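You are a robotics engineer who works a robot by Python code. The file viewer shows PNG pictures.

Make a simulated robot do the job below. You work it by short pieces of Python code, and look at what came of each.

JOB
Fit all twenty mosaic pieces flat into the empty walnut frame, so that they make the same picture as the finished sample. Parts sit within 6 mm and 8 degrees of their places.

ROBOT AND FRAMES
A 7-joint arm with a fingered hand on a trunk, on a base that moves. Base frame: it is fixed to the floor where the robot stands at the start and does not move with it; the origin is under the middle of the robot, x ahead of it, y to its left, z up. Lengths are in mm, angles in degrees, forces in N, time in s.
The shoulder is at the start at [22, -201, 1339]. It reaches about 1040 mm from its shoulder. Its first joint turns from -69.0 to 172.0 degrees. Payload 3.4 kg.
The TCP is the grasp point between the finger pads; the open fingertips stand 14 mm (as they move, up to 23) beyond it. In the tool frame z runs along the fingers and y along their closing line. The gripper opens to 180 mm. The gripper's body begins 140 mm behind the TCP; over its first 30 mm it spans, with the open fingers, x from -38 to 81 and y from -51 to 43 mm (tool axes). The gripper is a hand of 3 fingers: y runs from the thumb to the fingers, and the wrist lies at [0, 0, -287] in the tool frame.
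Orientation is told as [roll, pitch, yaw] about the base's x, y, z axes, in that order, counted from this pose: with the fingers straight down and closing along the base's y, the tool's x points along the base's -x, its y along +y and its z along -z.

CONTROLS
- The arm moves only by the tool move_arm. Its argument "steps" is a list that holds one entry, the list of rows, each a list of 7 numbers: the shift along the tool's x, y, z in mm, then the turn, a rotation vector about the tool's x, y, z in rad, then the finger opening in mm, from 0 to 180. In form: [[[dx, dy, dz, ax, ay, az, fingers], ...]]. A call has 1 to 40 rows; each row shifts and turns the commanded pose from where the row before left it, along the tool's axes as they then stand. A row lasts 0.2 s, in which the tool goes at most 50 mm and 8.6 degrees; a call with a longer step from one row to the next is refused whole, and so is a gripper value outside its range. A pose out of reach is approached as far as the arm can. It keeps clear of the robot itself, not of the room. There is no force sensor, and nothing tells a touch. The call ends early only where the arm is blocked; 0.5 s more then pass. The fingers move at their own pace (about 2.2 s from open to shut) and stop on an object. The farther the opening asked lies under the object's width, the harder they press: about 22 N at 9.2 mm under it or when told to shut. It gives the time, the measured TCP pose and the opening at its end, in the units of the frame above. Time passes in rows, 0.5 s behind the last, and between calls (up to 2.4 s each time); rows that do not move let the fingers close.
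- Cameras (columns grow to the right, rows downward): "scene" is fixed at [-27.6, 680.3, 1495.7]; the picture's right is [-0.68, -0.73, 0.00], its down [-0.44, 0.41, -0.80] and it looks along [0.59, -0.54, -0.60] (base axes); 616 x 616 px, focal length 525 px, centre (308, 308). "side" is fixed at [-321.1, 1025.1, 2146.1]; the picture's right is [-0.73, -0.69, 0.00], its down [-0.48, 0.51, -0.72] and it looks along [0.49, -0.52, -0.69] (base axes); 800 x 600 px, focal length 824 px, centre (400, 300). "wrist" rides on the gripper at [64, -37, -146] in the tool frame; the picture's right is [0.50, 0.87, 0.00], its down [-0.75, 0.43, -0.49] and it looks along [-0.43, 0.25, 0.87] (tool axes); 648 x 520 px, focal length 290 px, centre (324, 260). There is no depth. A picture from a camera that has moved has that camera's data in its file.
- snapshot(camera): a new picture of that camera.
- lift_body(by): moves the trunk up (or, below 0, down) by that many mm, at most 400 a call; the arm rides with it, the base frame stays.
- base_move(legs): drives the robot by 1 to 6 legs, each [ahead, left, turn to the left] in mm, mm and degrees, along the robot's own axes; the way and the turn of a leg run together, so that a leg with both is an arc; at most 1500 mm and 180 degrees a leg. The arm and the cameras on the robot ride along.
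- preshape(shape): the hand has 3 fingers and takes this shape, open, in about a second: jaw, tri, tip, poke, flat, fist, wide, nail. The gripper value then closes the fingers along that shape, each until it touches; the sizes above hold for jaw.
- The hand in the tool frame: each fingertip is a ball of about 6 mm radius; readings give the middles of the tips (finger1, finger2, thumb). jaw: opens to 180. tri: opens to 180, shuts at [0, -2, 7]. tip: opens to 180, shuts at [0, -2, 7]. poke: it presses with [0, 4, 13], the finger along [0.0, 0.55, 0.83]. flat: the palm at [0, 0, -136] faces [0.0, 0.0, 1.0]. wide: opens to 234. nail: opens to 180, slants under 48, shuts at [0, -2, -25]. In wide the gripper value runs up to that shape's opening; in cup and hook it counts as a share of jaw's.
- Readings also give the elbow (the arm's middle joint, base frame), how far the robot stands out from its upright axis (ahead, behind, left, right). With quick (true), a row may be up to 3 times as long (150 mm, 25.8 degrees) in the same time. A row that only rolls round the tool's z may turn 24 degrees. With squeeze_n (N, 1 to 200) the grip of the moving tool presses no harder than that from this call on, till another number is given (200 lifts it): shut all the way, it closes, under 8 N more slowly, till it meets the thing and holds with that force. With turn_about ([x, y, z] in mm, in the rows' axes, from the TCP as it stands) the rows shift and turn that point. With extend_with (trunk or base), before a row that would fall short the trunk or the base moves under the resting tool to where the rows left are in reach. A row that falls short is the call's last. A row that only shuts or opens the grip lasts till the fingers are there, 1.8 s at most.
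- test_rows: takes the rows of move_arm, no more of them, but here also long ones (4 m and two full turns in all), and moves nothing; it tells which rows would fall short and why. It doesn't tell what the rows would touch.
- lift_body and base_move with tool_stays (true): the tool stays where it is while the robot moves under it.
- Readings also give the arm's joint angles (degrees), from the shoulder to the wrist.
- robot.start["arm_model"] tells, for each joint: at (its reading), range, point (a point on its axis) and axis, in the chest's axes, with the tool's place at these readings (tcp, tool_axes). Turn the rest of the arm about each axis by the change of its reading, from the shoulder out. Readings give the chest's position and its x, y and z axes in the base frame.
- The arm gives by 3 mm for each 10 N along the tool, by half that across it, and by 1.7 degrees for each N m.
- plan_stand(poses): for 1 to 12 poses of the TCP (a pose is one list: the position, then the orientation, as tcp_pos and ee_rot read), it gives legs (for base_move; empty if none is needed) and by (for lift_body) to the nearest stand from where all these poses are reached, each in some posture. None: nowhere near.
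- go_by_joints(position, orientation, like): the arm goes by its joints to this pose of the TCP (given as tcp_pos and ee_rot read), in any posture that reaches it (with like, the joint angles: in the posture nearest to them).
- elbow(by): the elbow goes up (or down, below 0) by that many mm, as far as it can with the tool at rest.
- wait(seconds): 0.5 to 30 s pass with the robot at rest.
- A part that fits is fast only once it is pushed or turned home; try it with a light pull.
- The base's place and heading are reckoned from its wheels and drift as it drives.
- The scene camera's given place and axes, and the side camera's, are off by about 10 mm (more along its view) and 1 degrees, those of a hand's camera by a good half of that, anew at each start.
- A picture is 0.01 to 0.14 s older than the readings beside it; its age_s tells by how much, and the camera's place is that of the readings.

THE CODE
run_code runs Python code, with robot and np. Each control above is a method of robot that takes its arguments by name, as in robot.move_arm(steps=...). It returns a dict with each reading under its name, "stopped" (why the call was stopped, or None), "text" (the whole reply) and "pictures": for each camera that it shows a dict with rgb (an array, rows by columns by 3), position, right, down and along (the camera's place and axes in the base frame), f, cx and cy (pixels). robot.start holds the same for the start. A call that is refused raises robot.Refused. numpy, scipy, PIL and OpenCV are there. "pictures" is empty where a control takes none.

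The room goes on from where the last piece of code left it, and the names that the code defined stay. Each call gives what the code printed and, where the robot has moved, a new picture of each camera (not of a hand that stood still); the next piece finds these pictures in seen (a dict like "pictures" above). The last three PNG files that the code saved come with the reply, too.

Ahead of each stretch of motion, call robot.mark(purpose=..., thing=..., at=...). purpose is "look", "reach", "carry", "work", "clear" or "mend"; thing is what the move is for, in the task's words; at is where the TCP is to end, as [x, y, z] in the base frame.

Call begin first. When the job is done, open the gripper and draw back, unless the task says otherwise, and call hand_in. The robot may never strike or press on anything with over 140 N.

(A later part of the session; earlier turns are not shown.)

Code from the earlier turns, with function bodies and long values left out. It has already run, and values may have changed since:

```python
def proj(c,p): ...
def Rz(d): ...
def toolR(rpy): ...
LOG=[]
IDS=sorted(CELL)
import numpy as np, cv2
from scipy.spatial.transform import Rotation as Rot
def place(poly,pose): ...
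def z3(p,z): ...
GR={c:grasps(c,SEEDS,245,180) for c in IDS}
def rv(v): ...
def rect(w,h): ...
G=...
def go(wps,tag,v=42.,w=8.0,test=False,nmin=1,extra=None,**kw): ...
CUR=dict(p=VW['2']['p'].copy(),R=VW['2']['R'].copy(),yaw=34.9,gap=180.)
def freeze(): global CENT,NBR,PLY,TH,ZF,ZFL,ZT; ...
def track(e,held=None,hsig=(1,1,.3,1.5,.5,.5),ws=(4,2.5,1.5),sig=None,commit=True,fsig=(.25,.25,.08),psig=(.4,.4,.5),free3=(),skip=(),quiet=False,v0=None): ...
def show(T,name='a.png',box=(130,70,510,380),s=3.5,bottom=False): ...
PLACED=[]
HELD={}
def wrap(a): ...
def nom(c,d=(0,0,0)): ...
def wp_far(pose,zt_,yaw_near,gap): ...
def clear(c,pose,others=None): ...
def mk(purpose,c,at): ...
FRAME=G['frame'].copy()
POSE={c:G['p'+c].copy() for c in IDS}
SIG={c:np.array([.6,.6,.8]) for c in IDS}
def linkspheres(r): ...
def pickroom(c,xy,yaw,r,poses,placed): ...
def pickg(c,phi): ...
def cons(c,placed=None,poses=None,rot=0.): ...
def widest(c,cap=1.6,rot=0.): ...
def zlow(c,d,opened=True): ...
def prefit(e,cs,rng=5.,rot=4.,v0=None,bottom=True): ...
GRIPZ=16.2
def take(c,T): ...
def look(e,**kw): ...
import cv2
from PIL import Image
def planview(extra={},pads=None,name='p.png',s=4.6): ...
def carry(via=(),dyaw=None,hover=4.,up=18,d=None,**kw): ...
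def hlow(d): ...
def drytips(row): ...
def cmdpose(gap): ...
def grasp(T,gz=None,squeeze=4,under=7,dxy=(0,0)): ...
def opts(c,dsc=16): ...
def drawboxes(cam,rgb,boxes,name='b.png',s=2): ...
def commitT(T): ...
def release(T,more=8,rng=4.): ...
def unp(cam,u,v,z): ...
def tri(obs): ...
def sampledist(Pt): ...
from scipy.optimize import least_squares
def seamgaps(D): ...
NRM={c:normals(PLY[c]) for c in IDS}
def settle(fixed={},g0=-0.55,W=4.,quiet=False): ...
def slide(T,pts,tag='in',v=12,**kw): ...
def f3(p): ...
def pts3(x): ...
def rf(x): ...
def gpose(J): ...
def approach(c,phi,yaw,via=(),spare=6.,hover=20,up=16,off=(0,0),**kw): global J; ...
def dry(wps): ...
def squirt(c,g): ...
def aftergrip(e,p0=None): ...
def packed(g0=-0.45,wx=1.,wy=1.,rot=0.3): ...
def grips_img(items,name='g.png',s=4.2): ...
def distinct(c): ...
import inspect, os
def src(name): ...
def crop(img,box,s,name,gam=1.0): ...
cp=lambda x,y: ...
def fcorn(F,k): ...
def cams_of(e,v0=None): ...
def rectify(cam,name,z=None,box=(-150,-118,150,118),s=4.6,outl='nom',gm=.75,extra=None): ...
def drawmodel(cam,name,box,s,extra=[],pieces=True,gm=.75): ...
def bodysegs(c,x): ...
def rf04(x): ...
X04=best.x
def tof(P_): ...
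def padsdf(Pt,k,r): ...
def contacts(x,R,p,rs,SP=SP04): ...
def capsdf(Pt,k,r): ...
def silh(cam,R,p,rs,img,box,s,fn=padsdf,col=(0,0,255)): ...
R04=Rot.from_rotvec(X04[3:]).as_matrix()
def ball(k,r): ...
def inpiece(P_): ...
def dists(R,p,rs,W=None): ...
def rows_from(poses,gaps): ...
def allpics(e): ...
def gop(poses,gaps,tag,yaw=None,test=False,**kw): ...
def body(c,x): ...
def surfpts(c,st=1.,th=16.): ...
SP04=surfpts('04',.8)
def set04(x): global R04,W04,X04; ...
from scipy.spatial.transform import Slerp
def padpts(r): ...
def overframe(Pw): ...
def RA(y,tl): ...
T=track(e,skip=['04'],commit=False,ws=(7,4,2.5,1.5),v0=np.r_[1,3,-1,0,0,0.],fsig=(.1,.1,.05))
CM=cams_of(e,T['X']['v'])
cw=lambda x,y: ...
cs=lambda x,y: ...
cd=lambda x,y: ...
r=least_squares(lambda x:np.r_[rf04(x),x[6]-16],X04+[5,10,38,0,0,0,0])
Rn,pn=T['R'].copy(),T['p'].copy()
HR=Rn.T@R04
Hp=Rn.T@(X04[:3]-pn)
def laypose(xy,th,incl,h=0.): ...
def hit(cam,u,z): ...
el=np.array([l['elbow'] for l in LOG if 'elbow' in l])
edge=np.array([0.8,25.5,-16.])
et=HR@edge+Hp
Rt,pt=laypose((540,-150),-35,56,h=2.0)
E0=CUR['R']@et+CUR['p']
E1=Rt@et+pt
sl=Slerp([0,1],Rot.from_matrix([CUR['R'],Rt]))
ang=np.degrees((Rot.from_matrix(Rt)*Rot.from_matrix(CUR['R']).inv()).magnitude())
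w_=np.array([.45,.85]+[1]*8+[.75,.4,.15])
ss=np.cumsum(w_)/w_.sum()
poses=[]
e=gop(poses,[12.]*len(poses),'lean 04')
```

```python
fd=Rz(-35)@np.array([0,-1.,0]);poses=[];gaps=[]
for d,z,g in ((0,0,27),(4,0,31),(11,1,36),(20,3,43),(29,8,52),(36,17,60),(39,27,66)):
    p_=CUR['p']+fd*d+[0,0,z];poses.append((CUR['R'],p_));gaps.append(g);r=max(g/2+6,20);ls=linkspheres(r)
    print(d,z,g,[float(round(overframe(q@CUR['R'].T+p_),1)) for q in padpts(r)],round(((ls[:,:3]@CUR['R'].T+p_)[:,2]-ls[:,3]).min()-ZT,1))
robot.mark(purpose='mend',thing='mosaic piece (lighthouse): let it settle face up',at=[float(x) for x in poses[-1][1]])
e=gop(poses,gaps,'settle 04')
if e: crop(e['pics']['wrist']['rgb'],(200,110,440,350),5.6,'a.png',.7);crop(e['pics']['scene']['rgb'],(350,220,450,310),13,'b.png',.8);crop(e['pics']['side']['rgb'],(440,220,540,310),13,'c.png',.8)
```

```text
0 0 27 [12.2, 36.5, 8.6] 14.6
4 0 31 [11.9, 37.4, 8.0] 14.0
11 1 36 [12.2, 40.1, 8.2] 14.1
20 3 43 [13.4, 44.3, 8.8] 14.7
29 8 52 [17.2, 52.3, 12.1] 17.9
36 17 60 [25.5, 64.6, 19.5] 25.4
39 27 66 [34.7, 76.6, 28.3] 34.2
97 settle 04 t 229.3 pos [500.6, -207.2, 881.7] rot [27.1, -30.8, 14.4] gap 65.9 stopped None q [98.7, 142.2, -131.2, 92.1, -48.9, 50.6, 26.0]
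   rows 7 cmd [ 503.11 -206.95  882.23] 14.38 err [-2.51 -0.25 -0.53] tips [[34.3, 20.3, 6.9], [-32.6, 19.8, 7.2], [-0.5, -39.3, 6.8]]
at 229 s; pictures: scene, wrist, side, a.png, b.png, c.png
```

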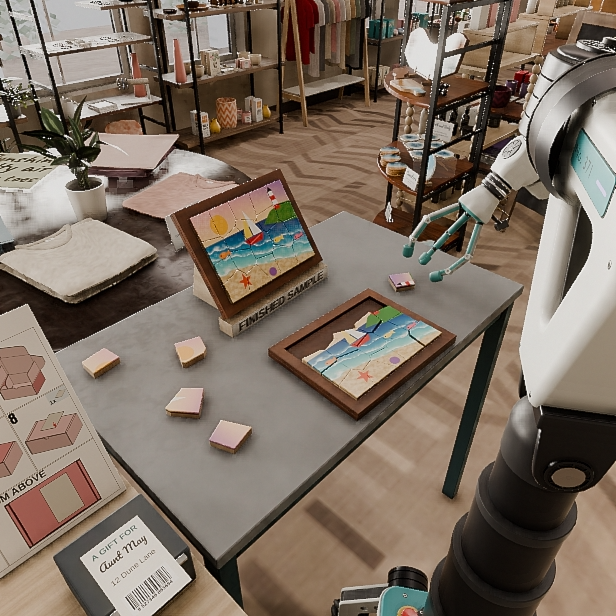

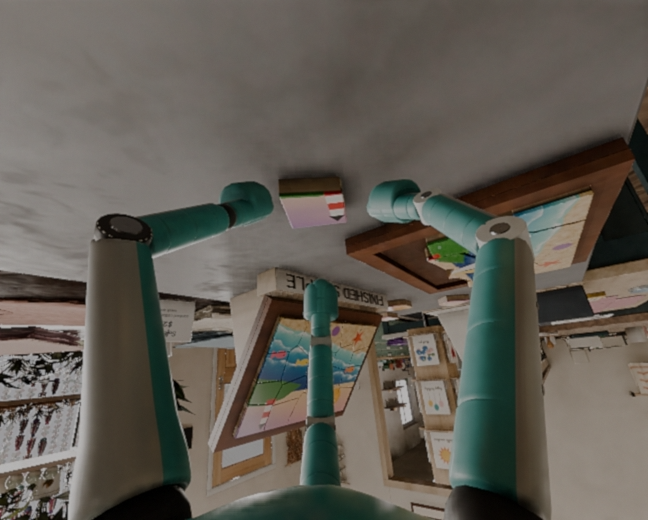

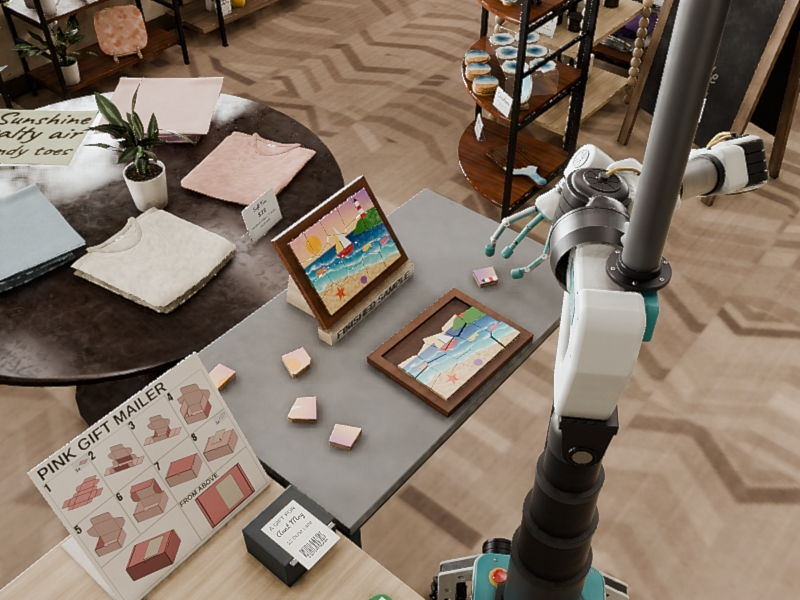

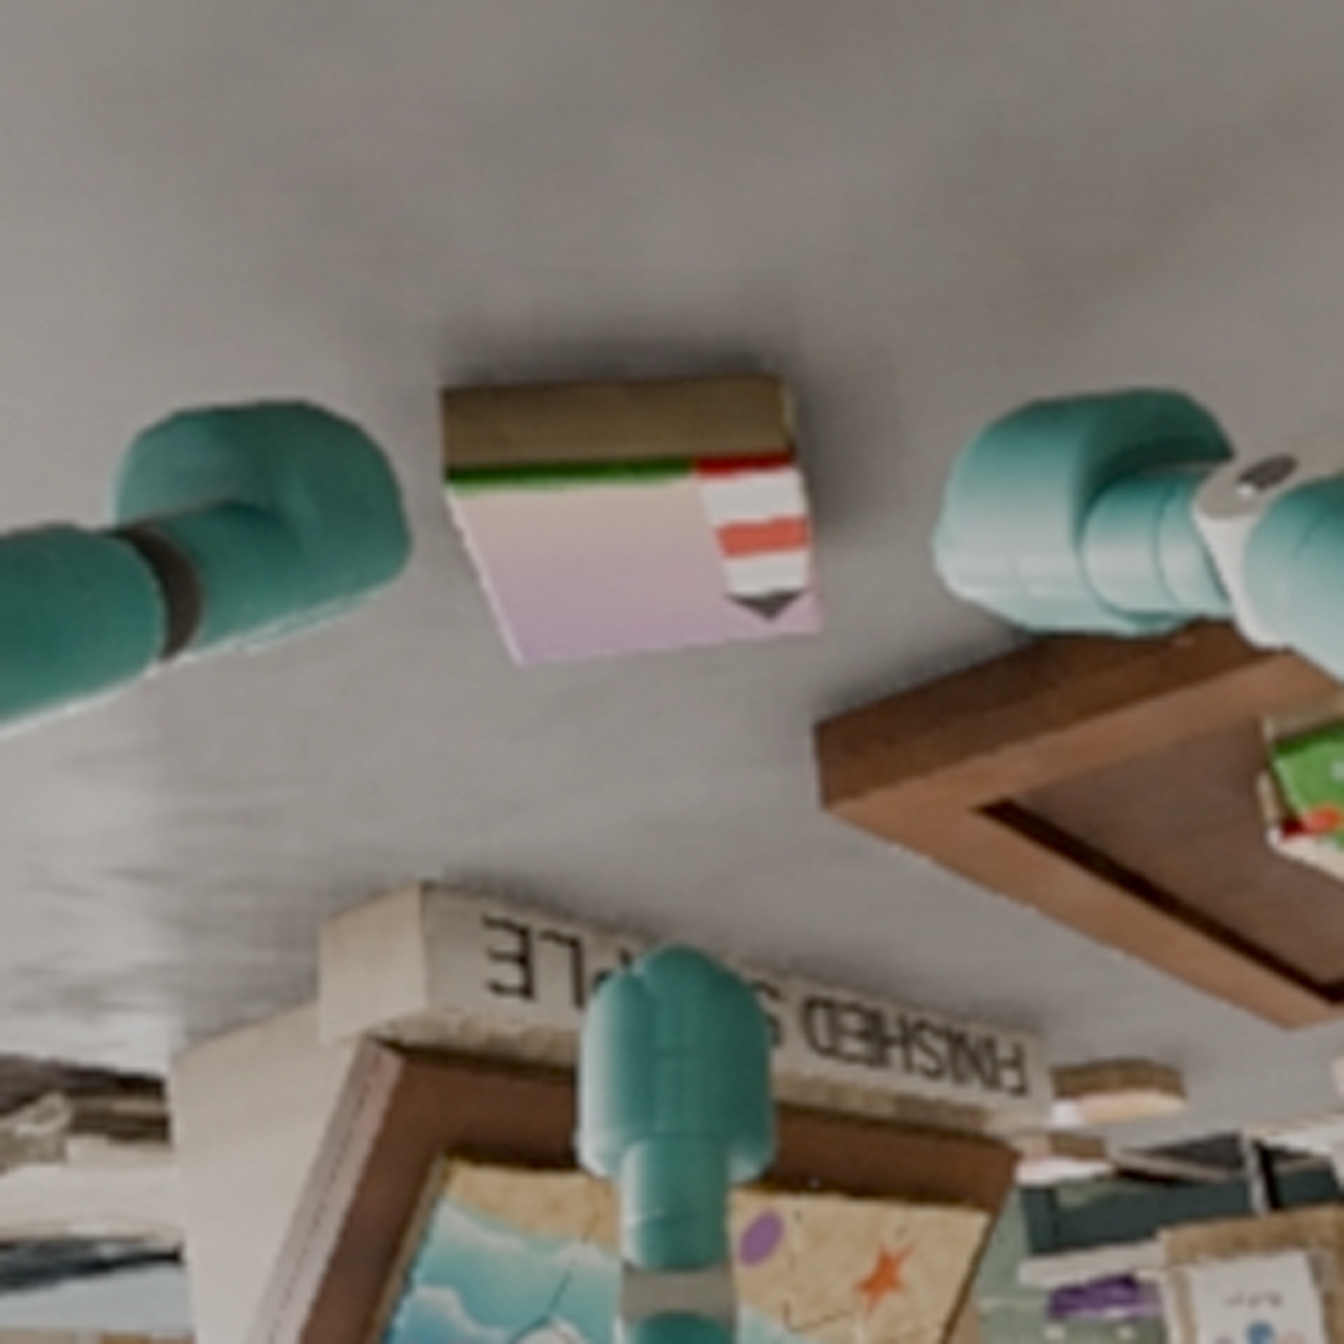

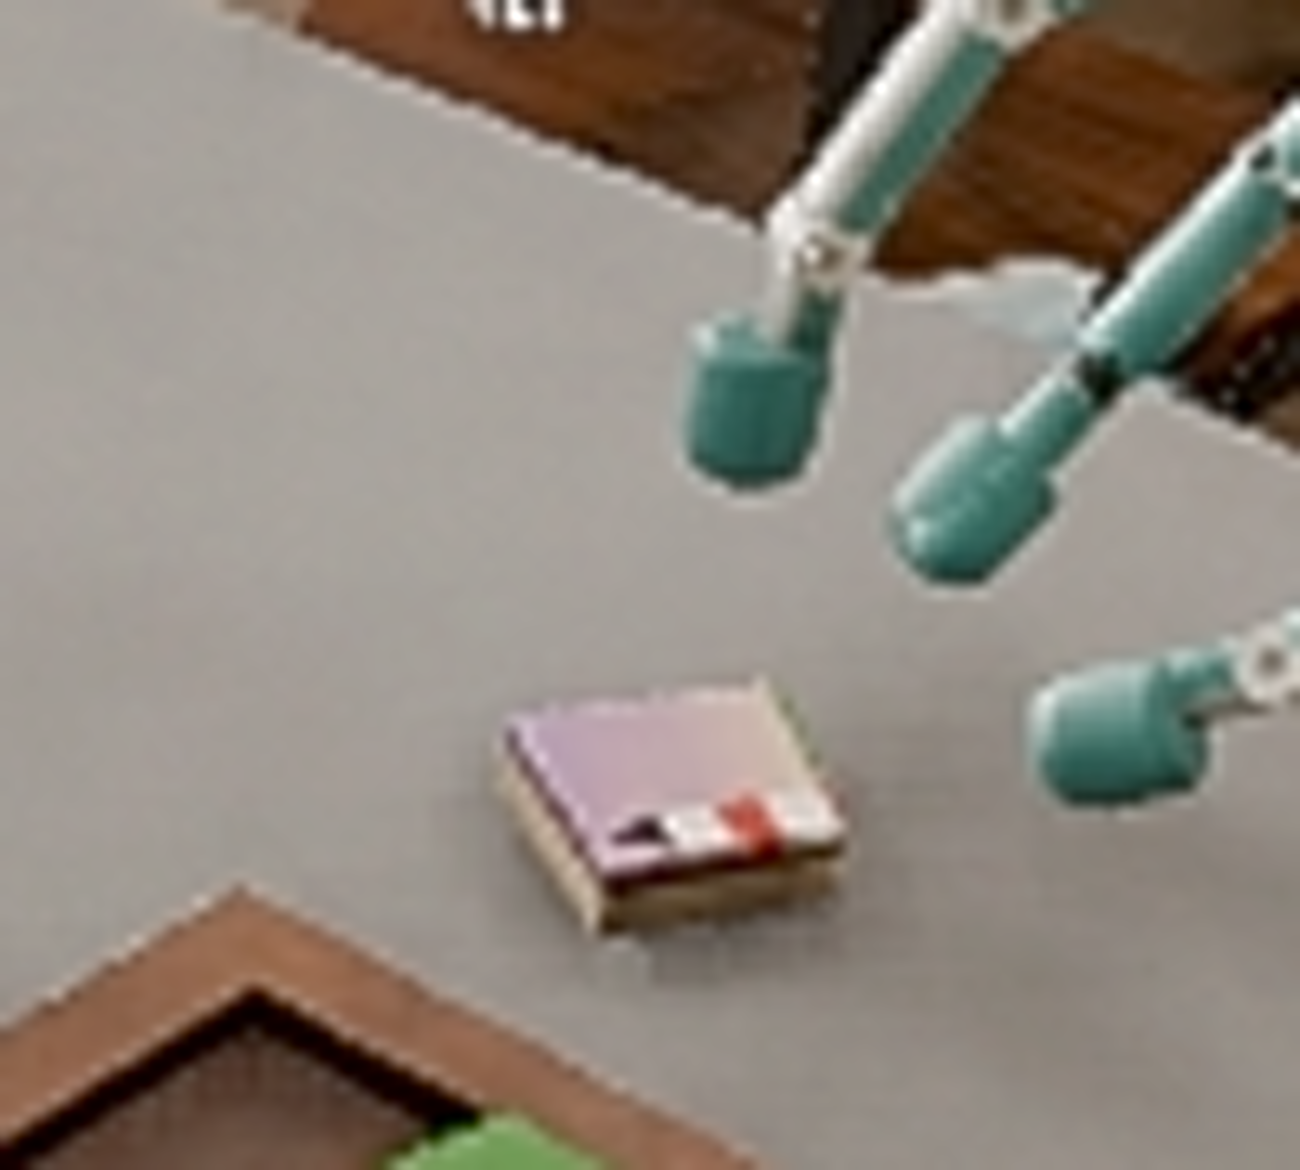

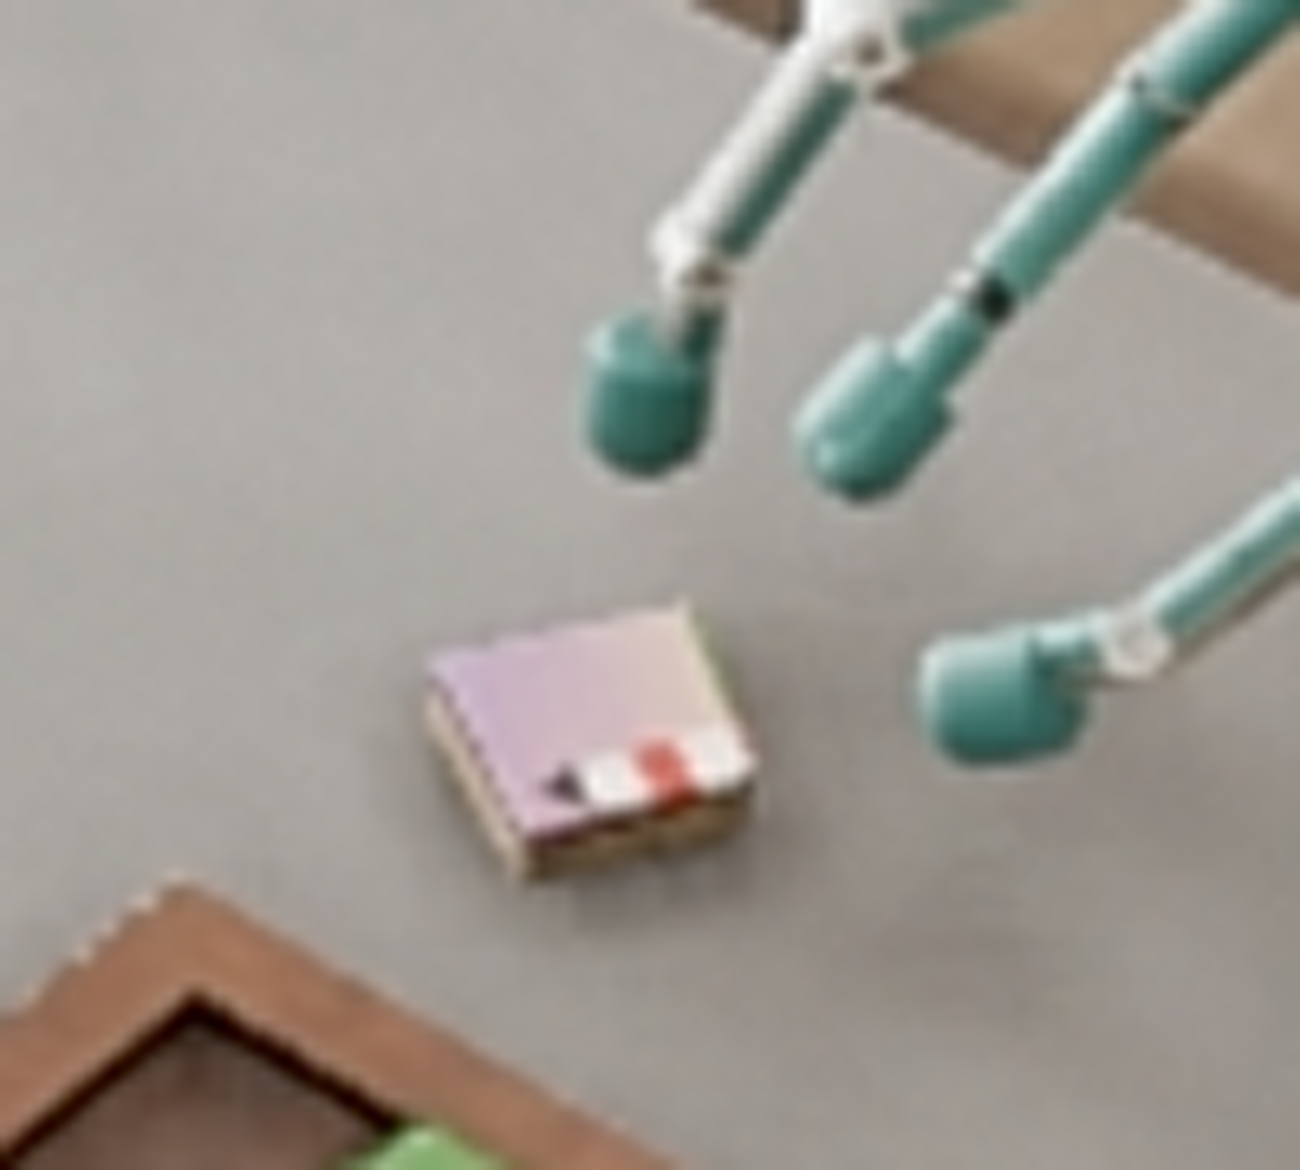

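```python
e=LOG[-1];CM=cams_of(e);cs=lambda x,y:np.array([350+x/13,220+y/13]);cd=lambda x,y:np.array([440+x/13,220+y/13])
ob=[('scene',1,cs(503,718)),('scene',0,cs(605,878)),('scene',3,cs(848,835)),('scene',2,cs(765,682)),('side',1,cd(428,660)),('side',0,cd(525,838)),('side',3,cd(757,770)),('side',2,cd(685,603))]
r=least_squares(lambda q:np.concatenate([proj(CM[n],z3(place(PLY['04'],q),ZT+TH)[i])-u for n,i,u in ob]),[528,-170,-35]);print(r.x,np.round(r.fun,1))
POSE['04']=r.x.copy();SIG['04']=np.array([1.5,1.5,2.])
print(GR['04'][0].keys());print(len(GR['04']))
for g in sorted(GR['04'],key=lambda g:g['phi']): print(g['phi'],'r %.1f'%g['r'],'mg %.1f'%g['mg'],'off',np.round(g['off']),'sc %.0f'%g['score'],'tr',g['tr'],'c',np.round(g['c'],1),'squirt',np.round(squirt('04',g),2))
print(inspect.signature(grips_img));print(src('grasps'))
```

```text
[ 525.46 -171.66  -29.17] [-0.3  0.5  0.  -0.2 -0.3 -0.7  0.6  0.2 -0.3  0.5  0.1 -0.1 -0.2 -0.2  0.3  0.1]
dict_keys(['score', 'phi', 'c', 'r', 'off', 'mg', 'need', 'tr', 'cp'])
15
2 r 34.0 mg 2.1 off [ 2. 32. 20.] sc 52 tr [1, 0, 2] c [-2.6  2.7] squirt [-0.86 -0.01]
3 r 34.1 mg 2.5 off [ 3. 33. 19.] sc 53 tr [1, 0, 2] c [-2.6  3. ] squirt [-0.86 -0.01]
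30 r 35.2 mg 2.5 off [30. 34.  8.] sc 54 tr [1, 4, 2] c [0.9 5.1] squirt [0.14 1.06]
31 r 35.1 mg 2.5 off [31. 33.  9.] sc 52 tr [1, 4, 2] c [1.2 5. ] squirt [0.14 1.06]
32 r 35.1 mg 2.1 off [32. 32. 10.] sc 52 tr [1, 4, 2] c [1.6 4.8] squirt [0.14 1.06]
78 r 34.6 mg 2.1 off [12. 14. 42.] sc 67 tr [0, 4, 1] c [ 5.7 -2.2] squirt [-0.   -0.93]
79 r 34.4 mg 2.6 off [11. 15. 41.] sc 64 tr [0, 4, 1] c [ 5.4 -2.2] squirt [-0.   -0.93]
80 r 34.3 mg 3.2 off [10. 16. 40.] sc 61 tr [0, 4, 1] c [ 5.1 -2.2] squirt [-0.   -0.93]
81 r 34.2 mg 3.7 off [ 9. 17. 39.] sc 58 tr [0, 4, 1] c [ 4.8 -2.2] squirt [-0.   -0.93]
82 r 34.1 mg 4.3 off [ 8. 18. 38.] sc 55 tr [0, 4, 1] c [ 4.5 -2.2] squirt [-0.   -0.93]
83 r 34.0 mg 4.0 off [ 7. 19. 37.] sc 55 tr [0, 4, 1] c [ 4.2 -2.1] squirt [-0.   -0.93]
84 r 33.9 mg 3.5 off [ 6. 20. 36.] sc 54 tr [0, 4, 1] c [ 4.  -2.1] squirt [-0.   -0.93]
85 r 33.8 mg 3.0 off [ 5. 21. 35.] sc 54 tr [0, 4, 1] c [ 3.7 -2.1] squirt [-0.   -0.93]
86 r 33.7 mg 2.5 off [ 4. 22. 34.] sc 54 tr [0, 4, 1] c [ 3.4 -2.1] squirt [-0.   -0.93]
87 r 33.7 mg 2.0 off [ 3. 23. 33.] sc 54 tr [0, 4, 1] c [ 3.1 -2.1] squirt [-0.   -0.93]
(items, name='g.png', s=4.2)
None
at 229 s; pictures: none, as the robot has not moved
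```

```python
for l in LOG:
    if l.get('tag','').split(' ')[0] in('grip','hover') and 'cmd' in l and l['tag'].split(' ')[-1] in IDS:
        tp=np.array(l['fingertips']);rr=np.hypot(tp[:,0],tp[:,1]);rc=l['cmd']['gap']/2+6
        print(l['tag'],'cmd %.1f read %.1f'%(l['cmd']['gap'],l['finger_gap']),'r-rc',np.round(rr-rc,1),'t',l['t'])
def closure(c,g):
    N=NRM[c][g['tr']];w=np.array([np.cross(np.r_[N[(i+1)%3],0],np.r_[N[(i+2)%3],0])[2] for i in range(3)]);w=w*np.sign(w.sum());return w/np.abs(w).max()
for c in ['04','03','02','01','00','10','20','24','14','34','30']:
    print(c,NBR[c]);seen_=set()
    for g in GR[c]:
        k=tuple(g['tr'])
        if k in seen_: continue
        seen_.add(k);ph=[h['phi'] for h in GR[c] if tuple(h['tr'])==k]
        print('    phi',g['phi'],(min(ph),max(ph)),[NBR[c][i] for i in g['tr']],'r %.1f mg %.1f'%(g['r'],g['mg']),'off',np.round(g['off']),'need',np.round(g['need'],2),'closure',np.round(closure(c,g),2),'squirt',np.round(squirt(c,g),2))
```

```text
grip 34 cmd 47.0 read 49.5 r-rc [ 1.2  1.1 -0.3] t 13.1
hover 34 cmd 47.0 read 49.6 r-rc [ 0.2  1.7 -0.3] t 17.6
grip 33 cmd 48.9 read 52.2 r-rc [ 0.8 -0.1  1.3] t 26.4
hover 33 cmd 48.9 read 52.1 r-rc [ 0.8 -0.4  1.3] t 29.6
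grip 32 cmd 36.8 read 40.1 r-rc [ 0.6  1.8 -1.2] t 41.1
hover 32 cmd 36.8 read 39.5 r-rc [ 1.3  2.7 -2.1] t 45.7
grip 31 cmd 38.0 read 41.8 r-rc [ 1.9  1.5 -1. ] t 54.1
hover 31 cmd 38.0 read 40.9 r-rc [ 0.5  1.3 -1. ] t 58.5
grip 30 cmd 52.1 read 55.4 r-rc [1.2 1.2 0.7] t 67.2
hover 30 cmd 52.1 read 55.2 r-rc [1.2 1.2 0.7] t 71.0
grip 24 cmd 59.3 read 59.1 r-rc [-0.5  0.2 -0.4] t 79.1
grip 24 cmd 40.5 read 43.7 r-rc [-0.7  2.7  1.1] t 81.3
hover 24 cmd 40.5 read 43.1 r-rc [0.3 1.9 1.1] t 86.5
grip 23 cmd 42.6 read 46.6 r-rc [1.2 1.5 0.8] t 94.6
hover 23 cmd 42.6 read 46.0 r-rc [2.  1.5 1.6] t 98.8
grip 22 cmd 41.1 read 44.7 r-rc [2.3 1.6 1.6] t 107.7
hover 22 cmd 41.1 read 44.1 r-rc [1.7 1.6 1.6] t 111.5
grip 21 cmd 40.3 read 44.4 r-rc [1.6 1.8 2. ] t 121.7
hover 21 cmd 40.3 read 43.1 r-rc [1.6 2.9 1.1] t 125.8
grip 20 cmd 34.6 read 38.1 r-rc [2.9 0.4 0.1] t 135.3
hover 20 cmd 34.6 read 36.1 r-rc [2.9 0.1 0.1] t 138.2
grip 14 cmd 34.5 read 37.4 r-rc [2.1 0.3 0.6] t 146.3
hover 14 cmd 34.5 read 37.8 r-rc [ 2.1 -0.1  0.6] t 149.3
grip 13 cmd 36.0 read 40.5 r-rc [0.  0.1 2.6] t 160.3
hover 13 cmd 36.0 read 39.4 r-rc [0.  1.2 2.6] t 164.4
grip 12 cmd 36.0 read 39.3 r-rc [2.5 1.9 0.8] t 172.6
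hover 12 cmd 36.0 read 38.5 r-rc [1.5 1.9 0.8] t 176.3
grip 11 cmd 37.0 read 40.0 r-rc [1.1 1.2 0.8] t 185.9
hover 11 cmd 37.0 read 40.1 r-rc [1.9 1.2 2.6] t 190.0
grip 10 cmd 42.5 read 45.3 r-rc [-0.4  3.2  0.8] t 197.1
hover 10 cmd 42.5 read 44.1 r-rc [-1.5  2.5  0.8] t 201.3
grip 04 cmd 48.5 read 48.5 r-rc [ 1.8  1.3 -0.9] t 208.8
hover 04 cmd 48.5 read 47.6 r-rc [-3.1 -0.7  0.8] t 213.8
04 ['T', 'R', '14', '13', '03']
    phi 2 (2, 3) ['R', 'T', '14'] r 34.0 mg 2.1 off [ 2. 32. 20.] need 11.78 closure [0.14 0.99 1.  ] squirt [-0.86 -0.01]
    phi 31 (30, 32) ['R', '03', '14'] r 35.1 mg 2.5 off [31. 33.  9.] need 11.1 closure [ 0.99  1.   -0.07] squirt [0.14 1.06]
    phi 87 (78, 87) ['T', '03', 'R'] r 33.7 mg 2.0 off [ 3. 23. 33.] need 12.65 closure [0.07 1.   1.  ] squirt [-0.   -0.93]
03 ['T', '04', '13', '02']
    phi 63 (57, 76) ['T', '02', '13'] r 33.0 mg 6.4 off [27. 10. 28.] need 9.88 closure [0.98 0.1  1.  ] squirt [ 0.9  -0.12]
    phi 29 (27, 32) ['04', '02', '13'] r 33.4 mg 3.1 off [25. 24.  6.] need 5.37 closure [0.98 1.   0.18] squirt [-0.1   0.81]
    phi 116 (114, 116) ['T', '13', '04'] r 35.4 mg 2.3 off [26. 39.  8.] need 19.53 closure [ 1.    1.   -0.09] squirt [-1.09 -0.07]
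02 ['T', '03', '13', '12', '01']
    phi 108 (90, 119) ['T', '12', '03'] r 32.1 mg 10.8 off [18. 19.  5.] need 2.95 closure [0.97 1.   0.4 ] squirt [-0.6   0.04]
    phi 0 (0, 17) ['03', 'T', '12'] r 32.6 mg 12.6 off [ 7. 30.  7.] need 14.2 closure [0.4  0.97 1.  ] squirt [-0.6   0.04]
    phi 68 (63, 71) ['T', '01', '13'] r 37.3 mg 4.6 off [22.  8. 19.] need 13.41 closure [0.54 0.84 1.  ] squirt [ 0.16 -0.46]
01 ['T', '02', '12', '11', '10', '00']
    phi 76 (71, 98) ['T', '00', '12'] r 34.1 mg 4.0 off [14. 18.  8.] need 1.62 closure [0.56 0.81 1.  ] squirt [ 0.19 -0.45]
    phi 29 (12, 35) ['02', '00', '11'] r 36.6 mg 6.7 off [29. 29. 17.] need 11.69 closure [0.99 1.   0.04] squirt [-0.28  0.92]
00 ['T', '01', '10', 'L']
    phi 89 (66, 102) ['T', 'L', '01'] r 31.8 mg 9.0 off [ 1. 29. 29.] need 8.92 closure [0.04 1.   1.  ] squirt [ 0.   -0.96]
    phi 29 (17, 49) ['01', 'L', '10'] r 32.6 mg 10.0 off [31. 31.  7.] need 12.67 closure [ 0.99  1.   -0.04] squirt [0.14 1.03]
10 ['00', '01', '11', '21', '20', 'L']
    phi 58 (57, 61) ['00', 'L', '20'] r 30.7 mg 2.5 off [24.  2. 25.] need 7.64 closure [1.   0.19 0.99] squirt [0.8  0.01]
20 ['10', '21', '30', 'L']
    phi 69 (50, 91) ['10', 'L', '30'] r 26.7 mg 9.8 off [24.  9. 24.] need 7.1 closure [0.97 0.21 1.  ] squirt [ 0.8  -0.03]
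    phi 6 (0, 6) ['21', '10', '30'] r 30.3 mg 2.3 off [ 1. 33. 39.] need 15.2 closure [-0.21  0.98  1.  ] squirt [-1.2  -0.11]
    phi 119 (119, 119) ['10', '30', '21'] r 30.8 mg 2.3 off [26. 46.  6.] need 24.39 closure [ 0.98  1.   -0.21] squirt [-1.2  -0.11]
24 ['14', 'R', '34', '23']
    phi 94 (82, 108) ['14', '23', 'R'] r 29.7 mg 8.1 off [ 4. 27. 26.] need 9.46 closure [0.11 1.   0.99] squirt [-0.01 -0.89]
    phi 31 (27, 34) ['R', '23', '34'] r 31.9 mg 3.9 off [31. 36.  3.] need 15.63 closure [ 1.    1.   -0.11] squirt [-0.08  1.11]
14 ['04', 'R', '24', '23', '13']
    phi 56 (32, 69) ['04', '13', '24'] r 26.8 mg 11.4 off [26.  7. 26.] need 6.34 closure [0.98 0.14 1.  ] squirt [ 0.85 -0.17]
    phi 118 (107, 119) ['04', '24', 'R'] r 28.6 mg 6.3 off [36. 32.  2.] need 13.55 closure [ 1.    0.99 -0.14] squirt [-1.14  0.01]
    phi 0 (0, 10) ['R', '04', '24'] r 28.6 mg 7.0 off [ 0. 38. 30.] need 14.73 closure [-0.14  1.    0.99] squirt [-1.14  0.01]
    phi 81 (81, 82) ['04', '23', '24'] r 29.4 mg 2.2 off [ 1. 22. 51.] need 32.58 closure [1.   0.19 0.86] squirt [0.6  0.69]
34 ['23', '24', 'R', 'B', '33']
    phi 14 (0, 26) ['R', '23', 'B'] r 32.9 mg 6.8 off [14.  4. 16.] need 1.61 closure [0.64 1.   0.77] squirt [-0.36  0.23]
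    phi 119 (118, 119) ['23', 'B', 'R'] r 33.9 mg 2.7 off [11. 31.  1.] need 19.13 closure [1.   0.77 0.64] squirt [-0.36  0.23]
30 ['20', '21', '31', 'B', 'L']
    phi 46 (43, 54) ['21', 'L', 'B'] r 35.5 mg 4.9 off [ 5. 14. 16.] need 2.88 closure [1.   0.76 0.65] squirt [0.24 0.35]
    phi 6 (0, 13) ['31', '20', 'B'] r 32.8 mg 9.0 off [24. 21. 24.] need 8.24 closure [0.27 1.   0.88] squirt [-0.69  0.34]
    phi 119 (109, 119) ['20', 'B', '31'] r 32.9 mg 10.4 off [14. 31. 17.] need 7.36 closure [1.   0.88 0.27] squirt [-0.69  0.34]
    phi 84 (81, 90) ['20', 'L', '31'] r 34.6 mg 2.9 off [21. 24. 18.] need 4.34 closure [0.31 0.87 1.  ] squirt [ 0.31 -0.66]
    phi 26 (25, 27) ['21', '20', 'B'] r 34.8 mg 3.0 off [15. 41.  4.] need 20.72 closure [0.29 0.84 1.  ] squirt [-0.5  -0.62]
at 229 s; pictures: none, as the robot has not moved
```

```python
lib14='''
def crop(img,box,s,name,gam=1.0):
    im=(img[box[1]:box[3],box[0]:box[2]].astype(float)/255)**gam*255
    Image.fromarray(cv2.resize(im.astype(np.uint8),None,fx=s,fy=s,interpolation=cv2.INTER_CUBIC)).save(name)
def weakdir(c,g):
    """world direction from the grip centre to the finger that has the least counter-force"""
    k=int(np.argmin(closure(c,g)));a=np.radians(g['phi']+120*k+POSE[c][2]);return np.array([np.cos(a),np.sin(a)])
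def grasp2(T,under=10,woff=1.2,gz=16.6):
    T=grasp(T,gz=gz,under=under,dxy=weakdir(J['c'],J['g'])*woff);l=LOG[-1];tp=np.array(l['fingertips'])
    print('  SQUEEZE read-cmd %.1f'%(l['finger_gap']-CUR['gap']),'r-rc',np.round(np.hypot(tp[:,0],tp[:,1])-CUR['gap']/2-6,1));return T
'''
open('lib14.py','w').write(lib14);exec(lib14)
opts('04')
c='04';J=dict(c=c,g=pickg(c,3),yaw=64,off=np.zeros(2));J['off']=weakdir(c,J['g'])*1.2;xy,y=gpose(J);J['off']=np.zeros(2);J['yaw']=y;J['open']=2*(J['g']['r']+6.5-6)
print(J['g']['phi'],xy,y,'room',pickroom(c,xy,y,J['g']['r']+6.5,POSE,PLACED),weakdir(c,J['g']))
Rt,pt=toolR([0,0,y]),np.r_[xy,ZT+TH+GRIPZ+20];sl=Slerp([0,1],Rot.from_matrix([CUR['R'],Rt]));print(np.degrees((Rot.from_matrix(Rt)*Rot.from_matrix(CUR['R']).inv()).magnitude()))
w_=np.array([.5,.9]+[1]*6+[.8,.35]);ss=np.cumsum(w_)/w_.sum();poses=[];gaps=[]
for s in ss:
    R_=sl(s).as_matrix();p_=CUR['p']+(pt-CUR['p'])*s;p_[2]=CUR['p'][2]+(pt[2]-CUR['p'][2])*s**2;poses.append((R_,p_));gaps.append(J['open'] if s>.3 else 66.)
    print([float(round((q@R_.T+p_)[:,2].min()-ZT-TH,1)) for q in padpts(40)],end=' ')
mk('reach',c,(*xy,ZT+TH+GRIPZ))
e=gop(poses,gaps,'above 04',yaw=y)
T=track(e,skip=[c],quiet=True,commit=False,ws=(4,2.5,1.5));v0=T['X']['v'];prefit(e,[c],4,4,v0);T=track(e,ws=(2,1.5),sig={c:(1,1,1.5)},v0=v0);show(T)
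```

```text
phi   2 r 34.0 mg 2.1 off [ 2. 32. 20.] sc 52 drop [2.5 9.1 2.5] | 63->2 (thumb 356) room 20 frame; 183->122 (thumb 116) room 20 frame; 303->242 (thumb 236) room 20 frame; 
phi  31 r 35.1 mg 2.5 off [31. 33.  9.] sc 52 drop [2.5 9.1 2.5] | 92->31 (thumb 25) room 26 frame; 212->151 (thumb 145) room 27 frame; 332->271 (thumb 265) room 27 frame; 
phi  87 r 33.7 mg 2.0 off [ 3. 23. 33.] sc 54 drop [2.5 9.1 2.5] | 28->-33 (thumb 321) room 36 frame; 148->87 (thumb 81) room 36 frame; 268->207 (thumb 201) room 36 frame; 
phi  83 r 34.0 mg 4.0 off [ 7. 19. 37.] sc 55 drop [2.5 9.1 2.5] | 24->-37 (thumb 317) room 38 frame; 144->83 (thumb 77) room 38 frame; 264->203 (thumb 197) room 39 frame; 
phi  79 r 34.4 mg 2.6 off [11. 15. 41.] sc 64 drop [2.5 9.1 2.5] | 20->-41 (thumb 313) room 42 frame; 140->79 (thumb 73) room 42 frame; 260->199 (thumb 193) room 42 frame; 
3 [ 525.73 -168.19] 63.82843442401412 room (np.float64(20.09693767526684), 'frame') [ 0.9  -0.44]
57.36569967054021
[20.1, 61.5, 15.0] [19.1, 57.8, 16.4] [17.9, 53.0, 17.4] [16.7, 47.6, 17.8] [15.4, 41.5, 17.6] [14.2, 34.9, 16.7] [12.8, 27.9, 15.2] [11.4, 19.6, 13.1] [10.3, 12.8, 10.8] [9.7, 9.7, 9.7] 98 above 04 t 232.3 pos [524.4, -168.5, 859.5] rot [0.0, -0.2, 63.6] gap 69.3 stopped None q [70.9, 113.7, -109.6, 105.4, -92.6, 51.7, 52.3]
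   rows 10 cmd [ 525.73 -168.19  860.96] 63.83 err [-1.33 -0.31 -1.46] tips [[34.4, 20.7, 7.1], [-35.5, 20.6, 6.5], [0.4, -40.8, 7.5]]
  coarse 04 [ 2.4 -2.  -2. ]
  tcp [ 526.39 -168.49  859.24] eu [-0.09 -0.24 63.76] dv [ 1.63 -0.46 -0.38 -0.01 -0.14  0.12] | n 41 med 0.46 out 0 frame d [-0.32 -0.09 -0.05] dz [0.37]
  moved {'14': [-0.3, -0.1, -0.6]}
at 232 s; pictures: scene, wrist, side, a.png
```

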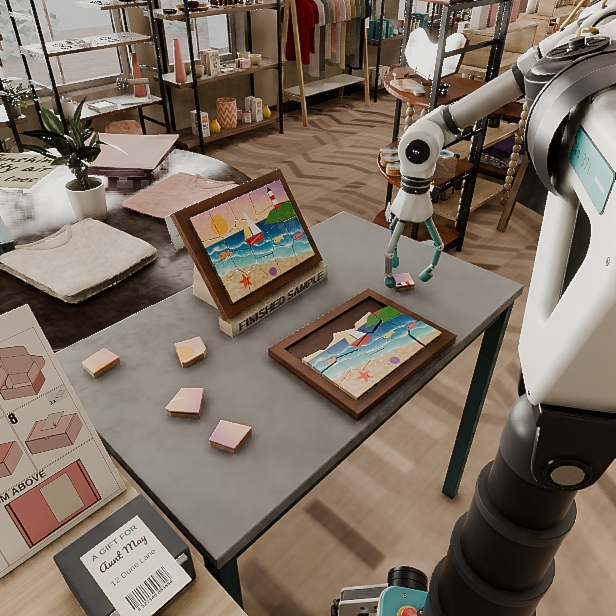

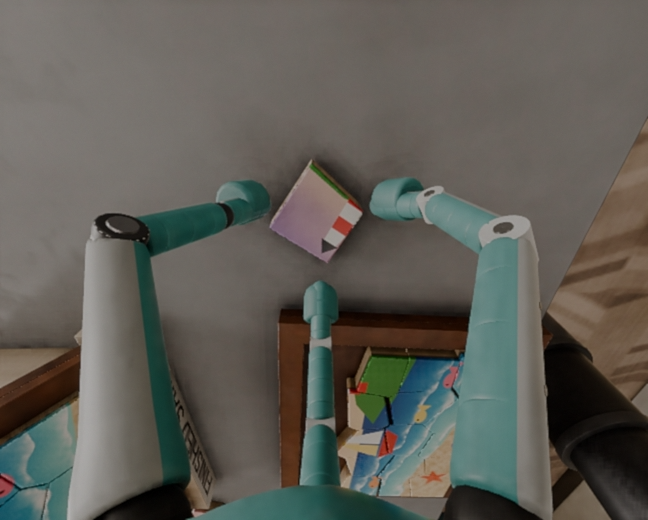

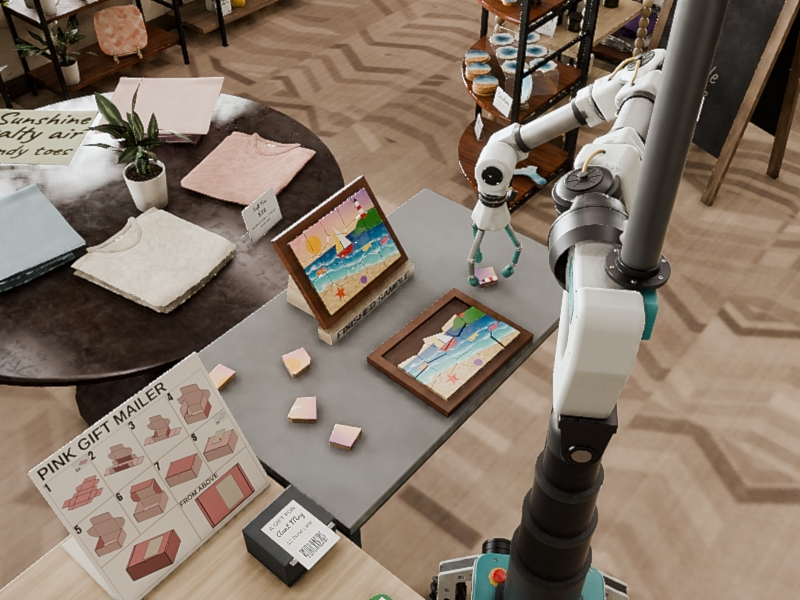

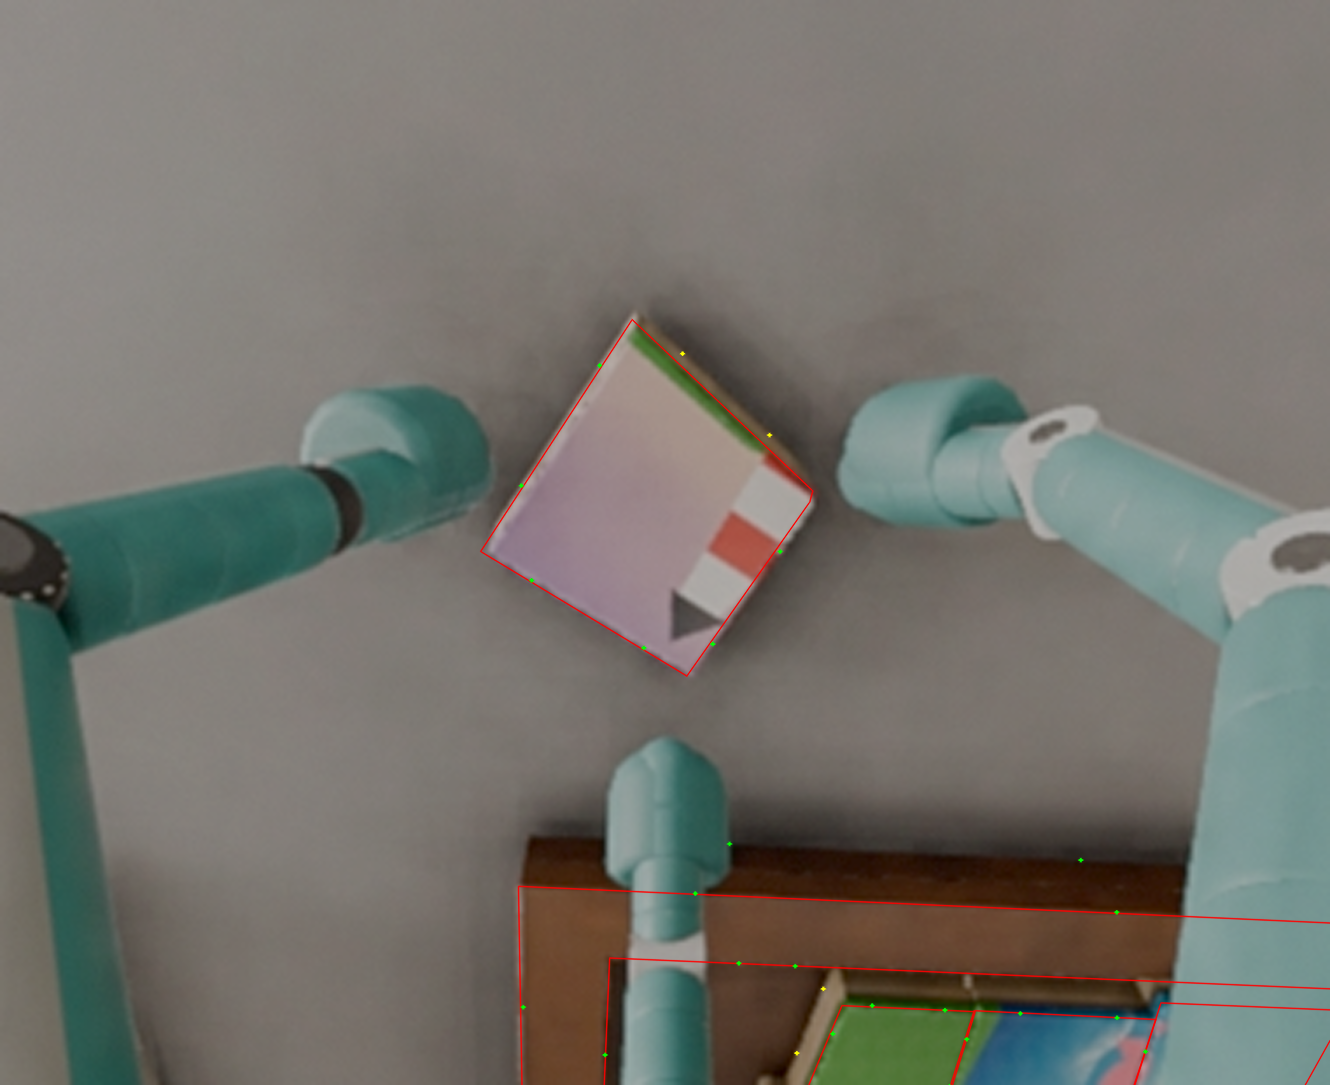

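```python
T=grasp2(T,under=10.5,woff=1.6); show(T)
```

```text
99 grip 04 t 234.8 pos [527.2, -171.4, 841.8] rot [0.2, -0.3, 62.1] gap 51.2 stopped None q [70.5, 111.7, -112.0, 103.3, -92.2, 48.8, 53.7]
   rows 6 cmd [ 528.04 -170.04  842.11] 61.94 err [-0.84 -1.36 -0.31] tips [[28.1, 15.1, 7.4], [-26.4, 14.9, 7.0], [-0.6, -30.7, 7.4]] chest z 1339.8
  coarse 04 [ 0.  -0.4  1. ]
  free fit z,tilt [ 0.81 -2.37 -3.25] +- [1.02 1.02 0.99]
  tcp [ 528.48 -171.11  841.44] eu [-0.03 -0.22 62.18] dv [ 0.96 -0.59 -0.61 -0.12 -0.14  0.07] | n 34 med 0.34 out 0 frame d [-0.39 -0.13 -0.05] dz [0.47]
  moved {'04': [0.0, 0.3, -0.4], '12': [0.4, 0.1, -0.1], '14': [-0.1, -0.1, -0.4]}
held [  2.58  -0.74  16.67 -92.68  -0.03   0.22]
  grip centre in tool [-0.54  1.76 16.68] width 56.1 read 51.2 edges 5
  SQUEEZE read-cmd 5.6 r-rc [3.1 1.5 1.9]
at 235 s; pictures: scene, wrist, side, a.png
```

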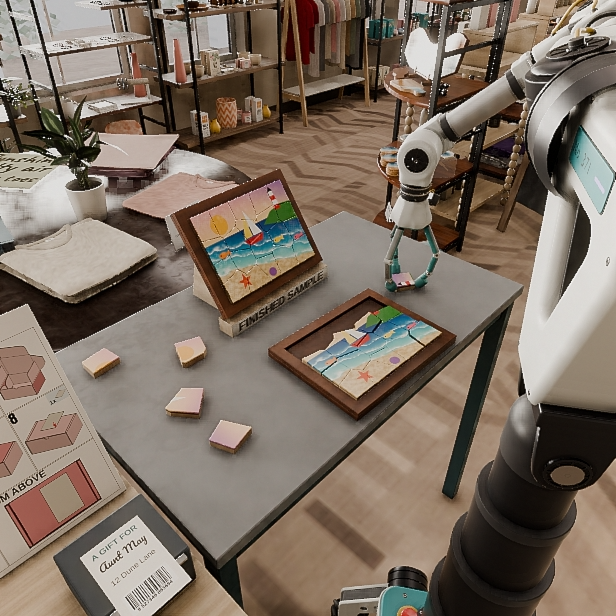

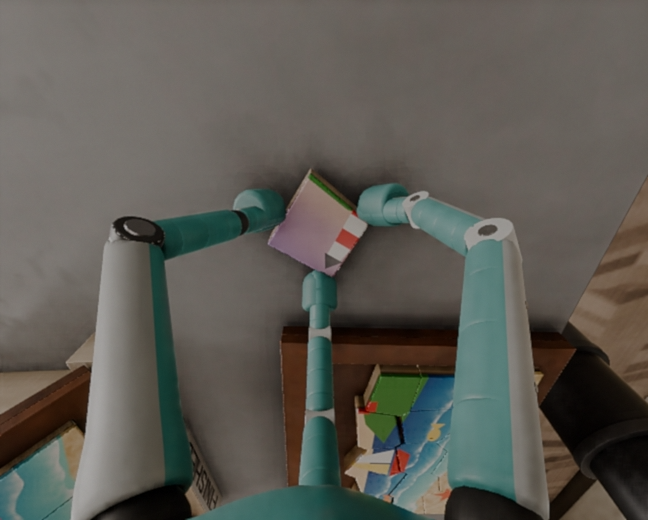

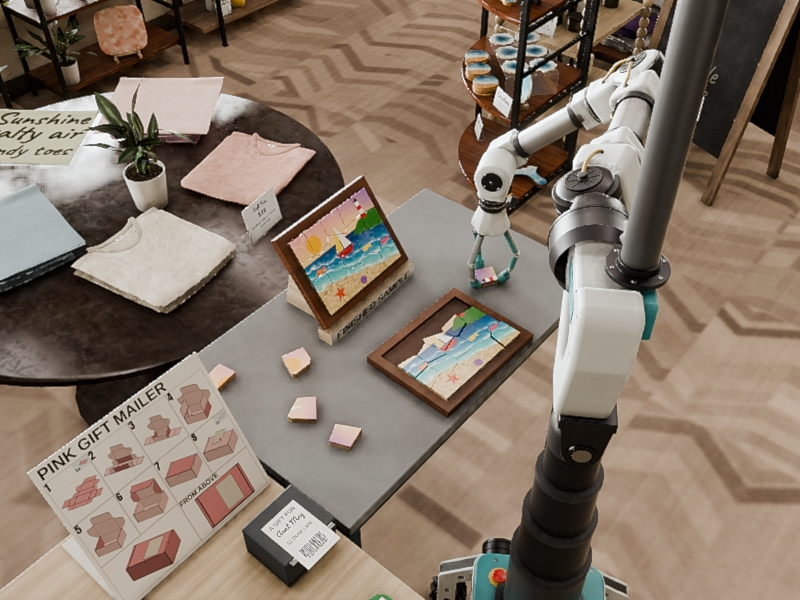

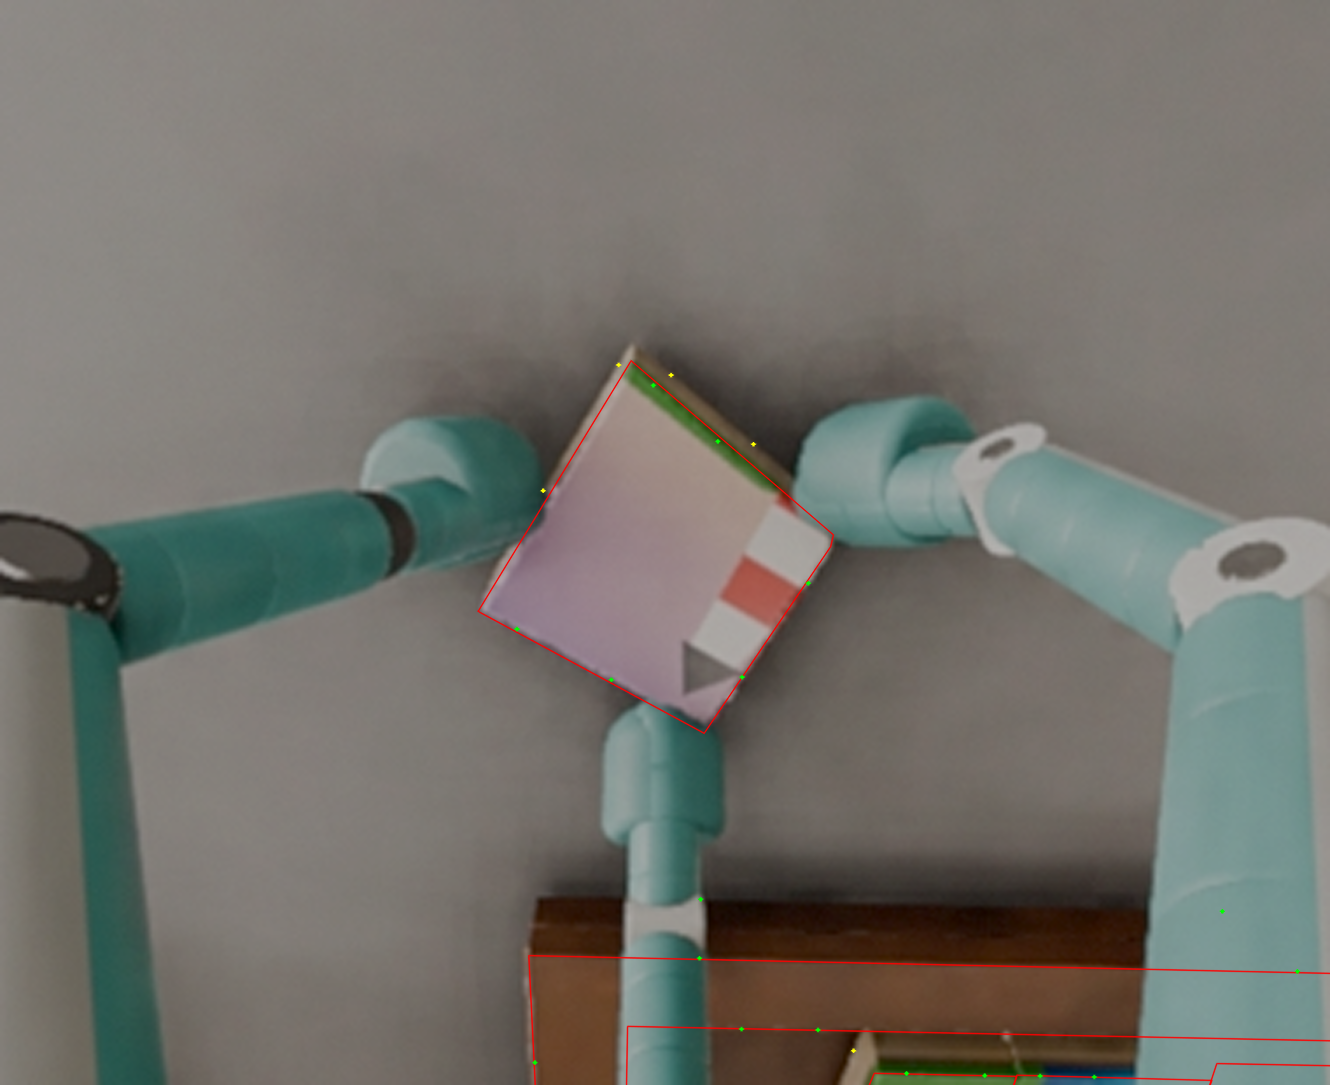

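```python
print([(n,np.round(a,2),round(b,2)) for n,a,b in cons('04')],widest('04'))
d=(-1.0,-0.7,0);pose=nom('04',d);print(clear('04',pose));dy=wrap(pose[2]-POSE['04'][2]);w=wp_far(pose,ZT+ZFL+2*TH+4,CUR['yaw']+dy,CUR['gap']);print(w,dry([w]))
mk('carry','04',(w[0],w[1],zlow('04',d)+HELD['h'][2]));p=CUR['p'];y0=CUR['yaw']
e=go([(p[0],p[1],p[2]+20,y0,CUR['gap']),(p[0]-2,p[1]+22,886,y0+dy*.18,CUR['gap'])],'lift 04')
T=track(e,held='04',hsig=(1,1,1,1.5,3,3),commit=False);show(T);print(e['finger_gap']-CUR['gap'])
```

```text
[('T', array([0., 1.]), np.float64(0.33)), ('R', array([1., 0.]), np.float64(0.46)), ('14', array([-0.14, -0.99]), np.float64(3.27)), ('13', array([-0.91, -0.41]), np.float64(3.4))] (array([-1.14, -1.52,  0.  ]), np.float64(1.6))
{'T': 1.03, 'R': 1.46, '14': 2.43, '13': 2.83}
(np.float64(510.40151389166897), np.float64(-35.49205280848273), np.float64(871.0616970092418), np.float64(2.926118272985974), 45.61379459175484) every row is in reach
100 lift 04 t 236.1 pos [525.4, -147.7, 885.5] rot [0.1, 0.0, 51.3] gap 51.9 stopped None q [71.0, 114.6, -105.0, 109.2, -93.5, 56.6, 68.3]
   rows 4 cmd [ 526.04 -148.04  886.  ] 51.27 err [-0.64  0.34 -0.5 ] tips [[29.3, 16.0, 6.7], [-26.1, 14.8, 7.3], [-0.2, -29.5, 5.9]] chest z 1338.2
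  tcp [ 526.7  -148.19  885.46] eu [ 0.03 -0.06 51.36] dv [ 1.42 -0.9  -0.7   0.02 -0.1   0.11] | n 39 med 0.30 out 1 frame d [-0.21 -0.01 -0.03] dz [0.42]
  held [  2.96  -0.65  16.88 -91.98  -0.21   1.48] +- [0.56 0.31 0.74 0.47 1.2  1.66] change [ 0.39  0.1   0.2   0.7  -0.18  1.27] edges 2 
   world [ 525.36 -150.89  -40.62] top 868.58 lean [1.08 0.96]
  moved {'10': [0.5, -0.1, -0.2], '14': [-0.2, 0.0, -0.4]}
6.286205408245159
at 236 s; pictures: scene, wrist, side, a.png
```

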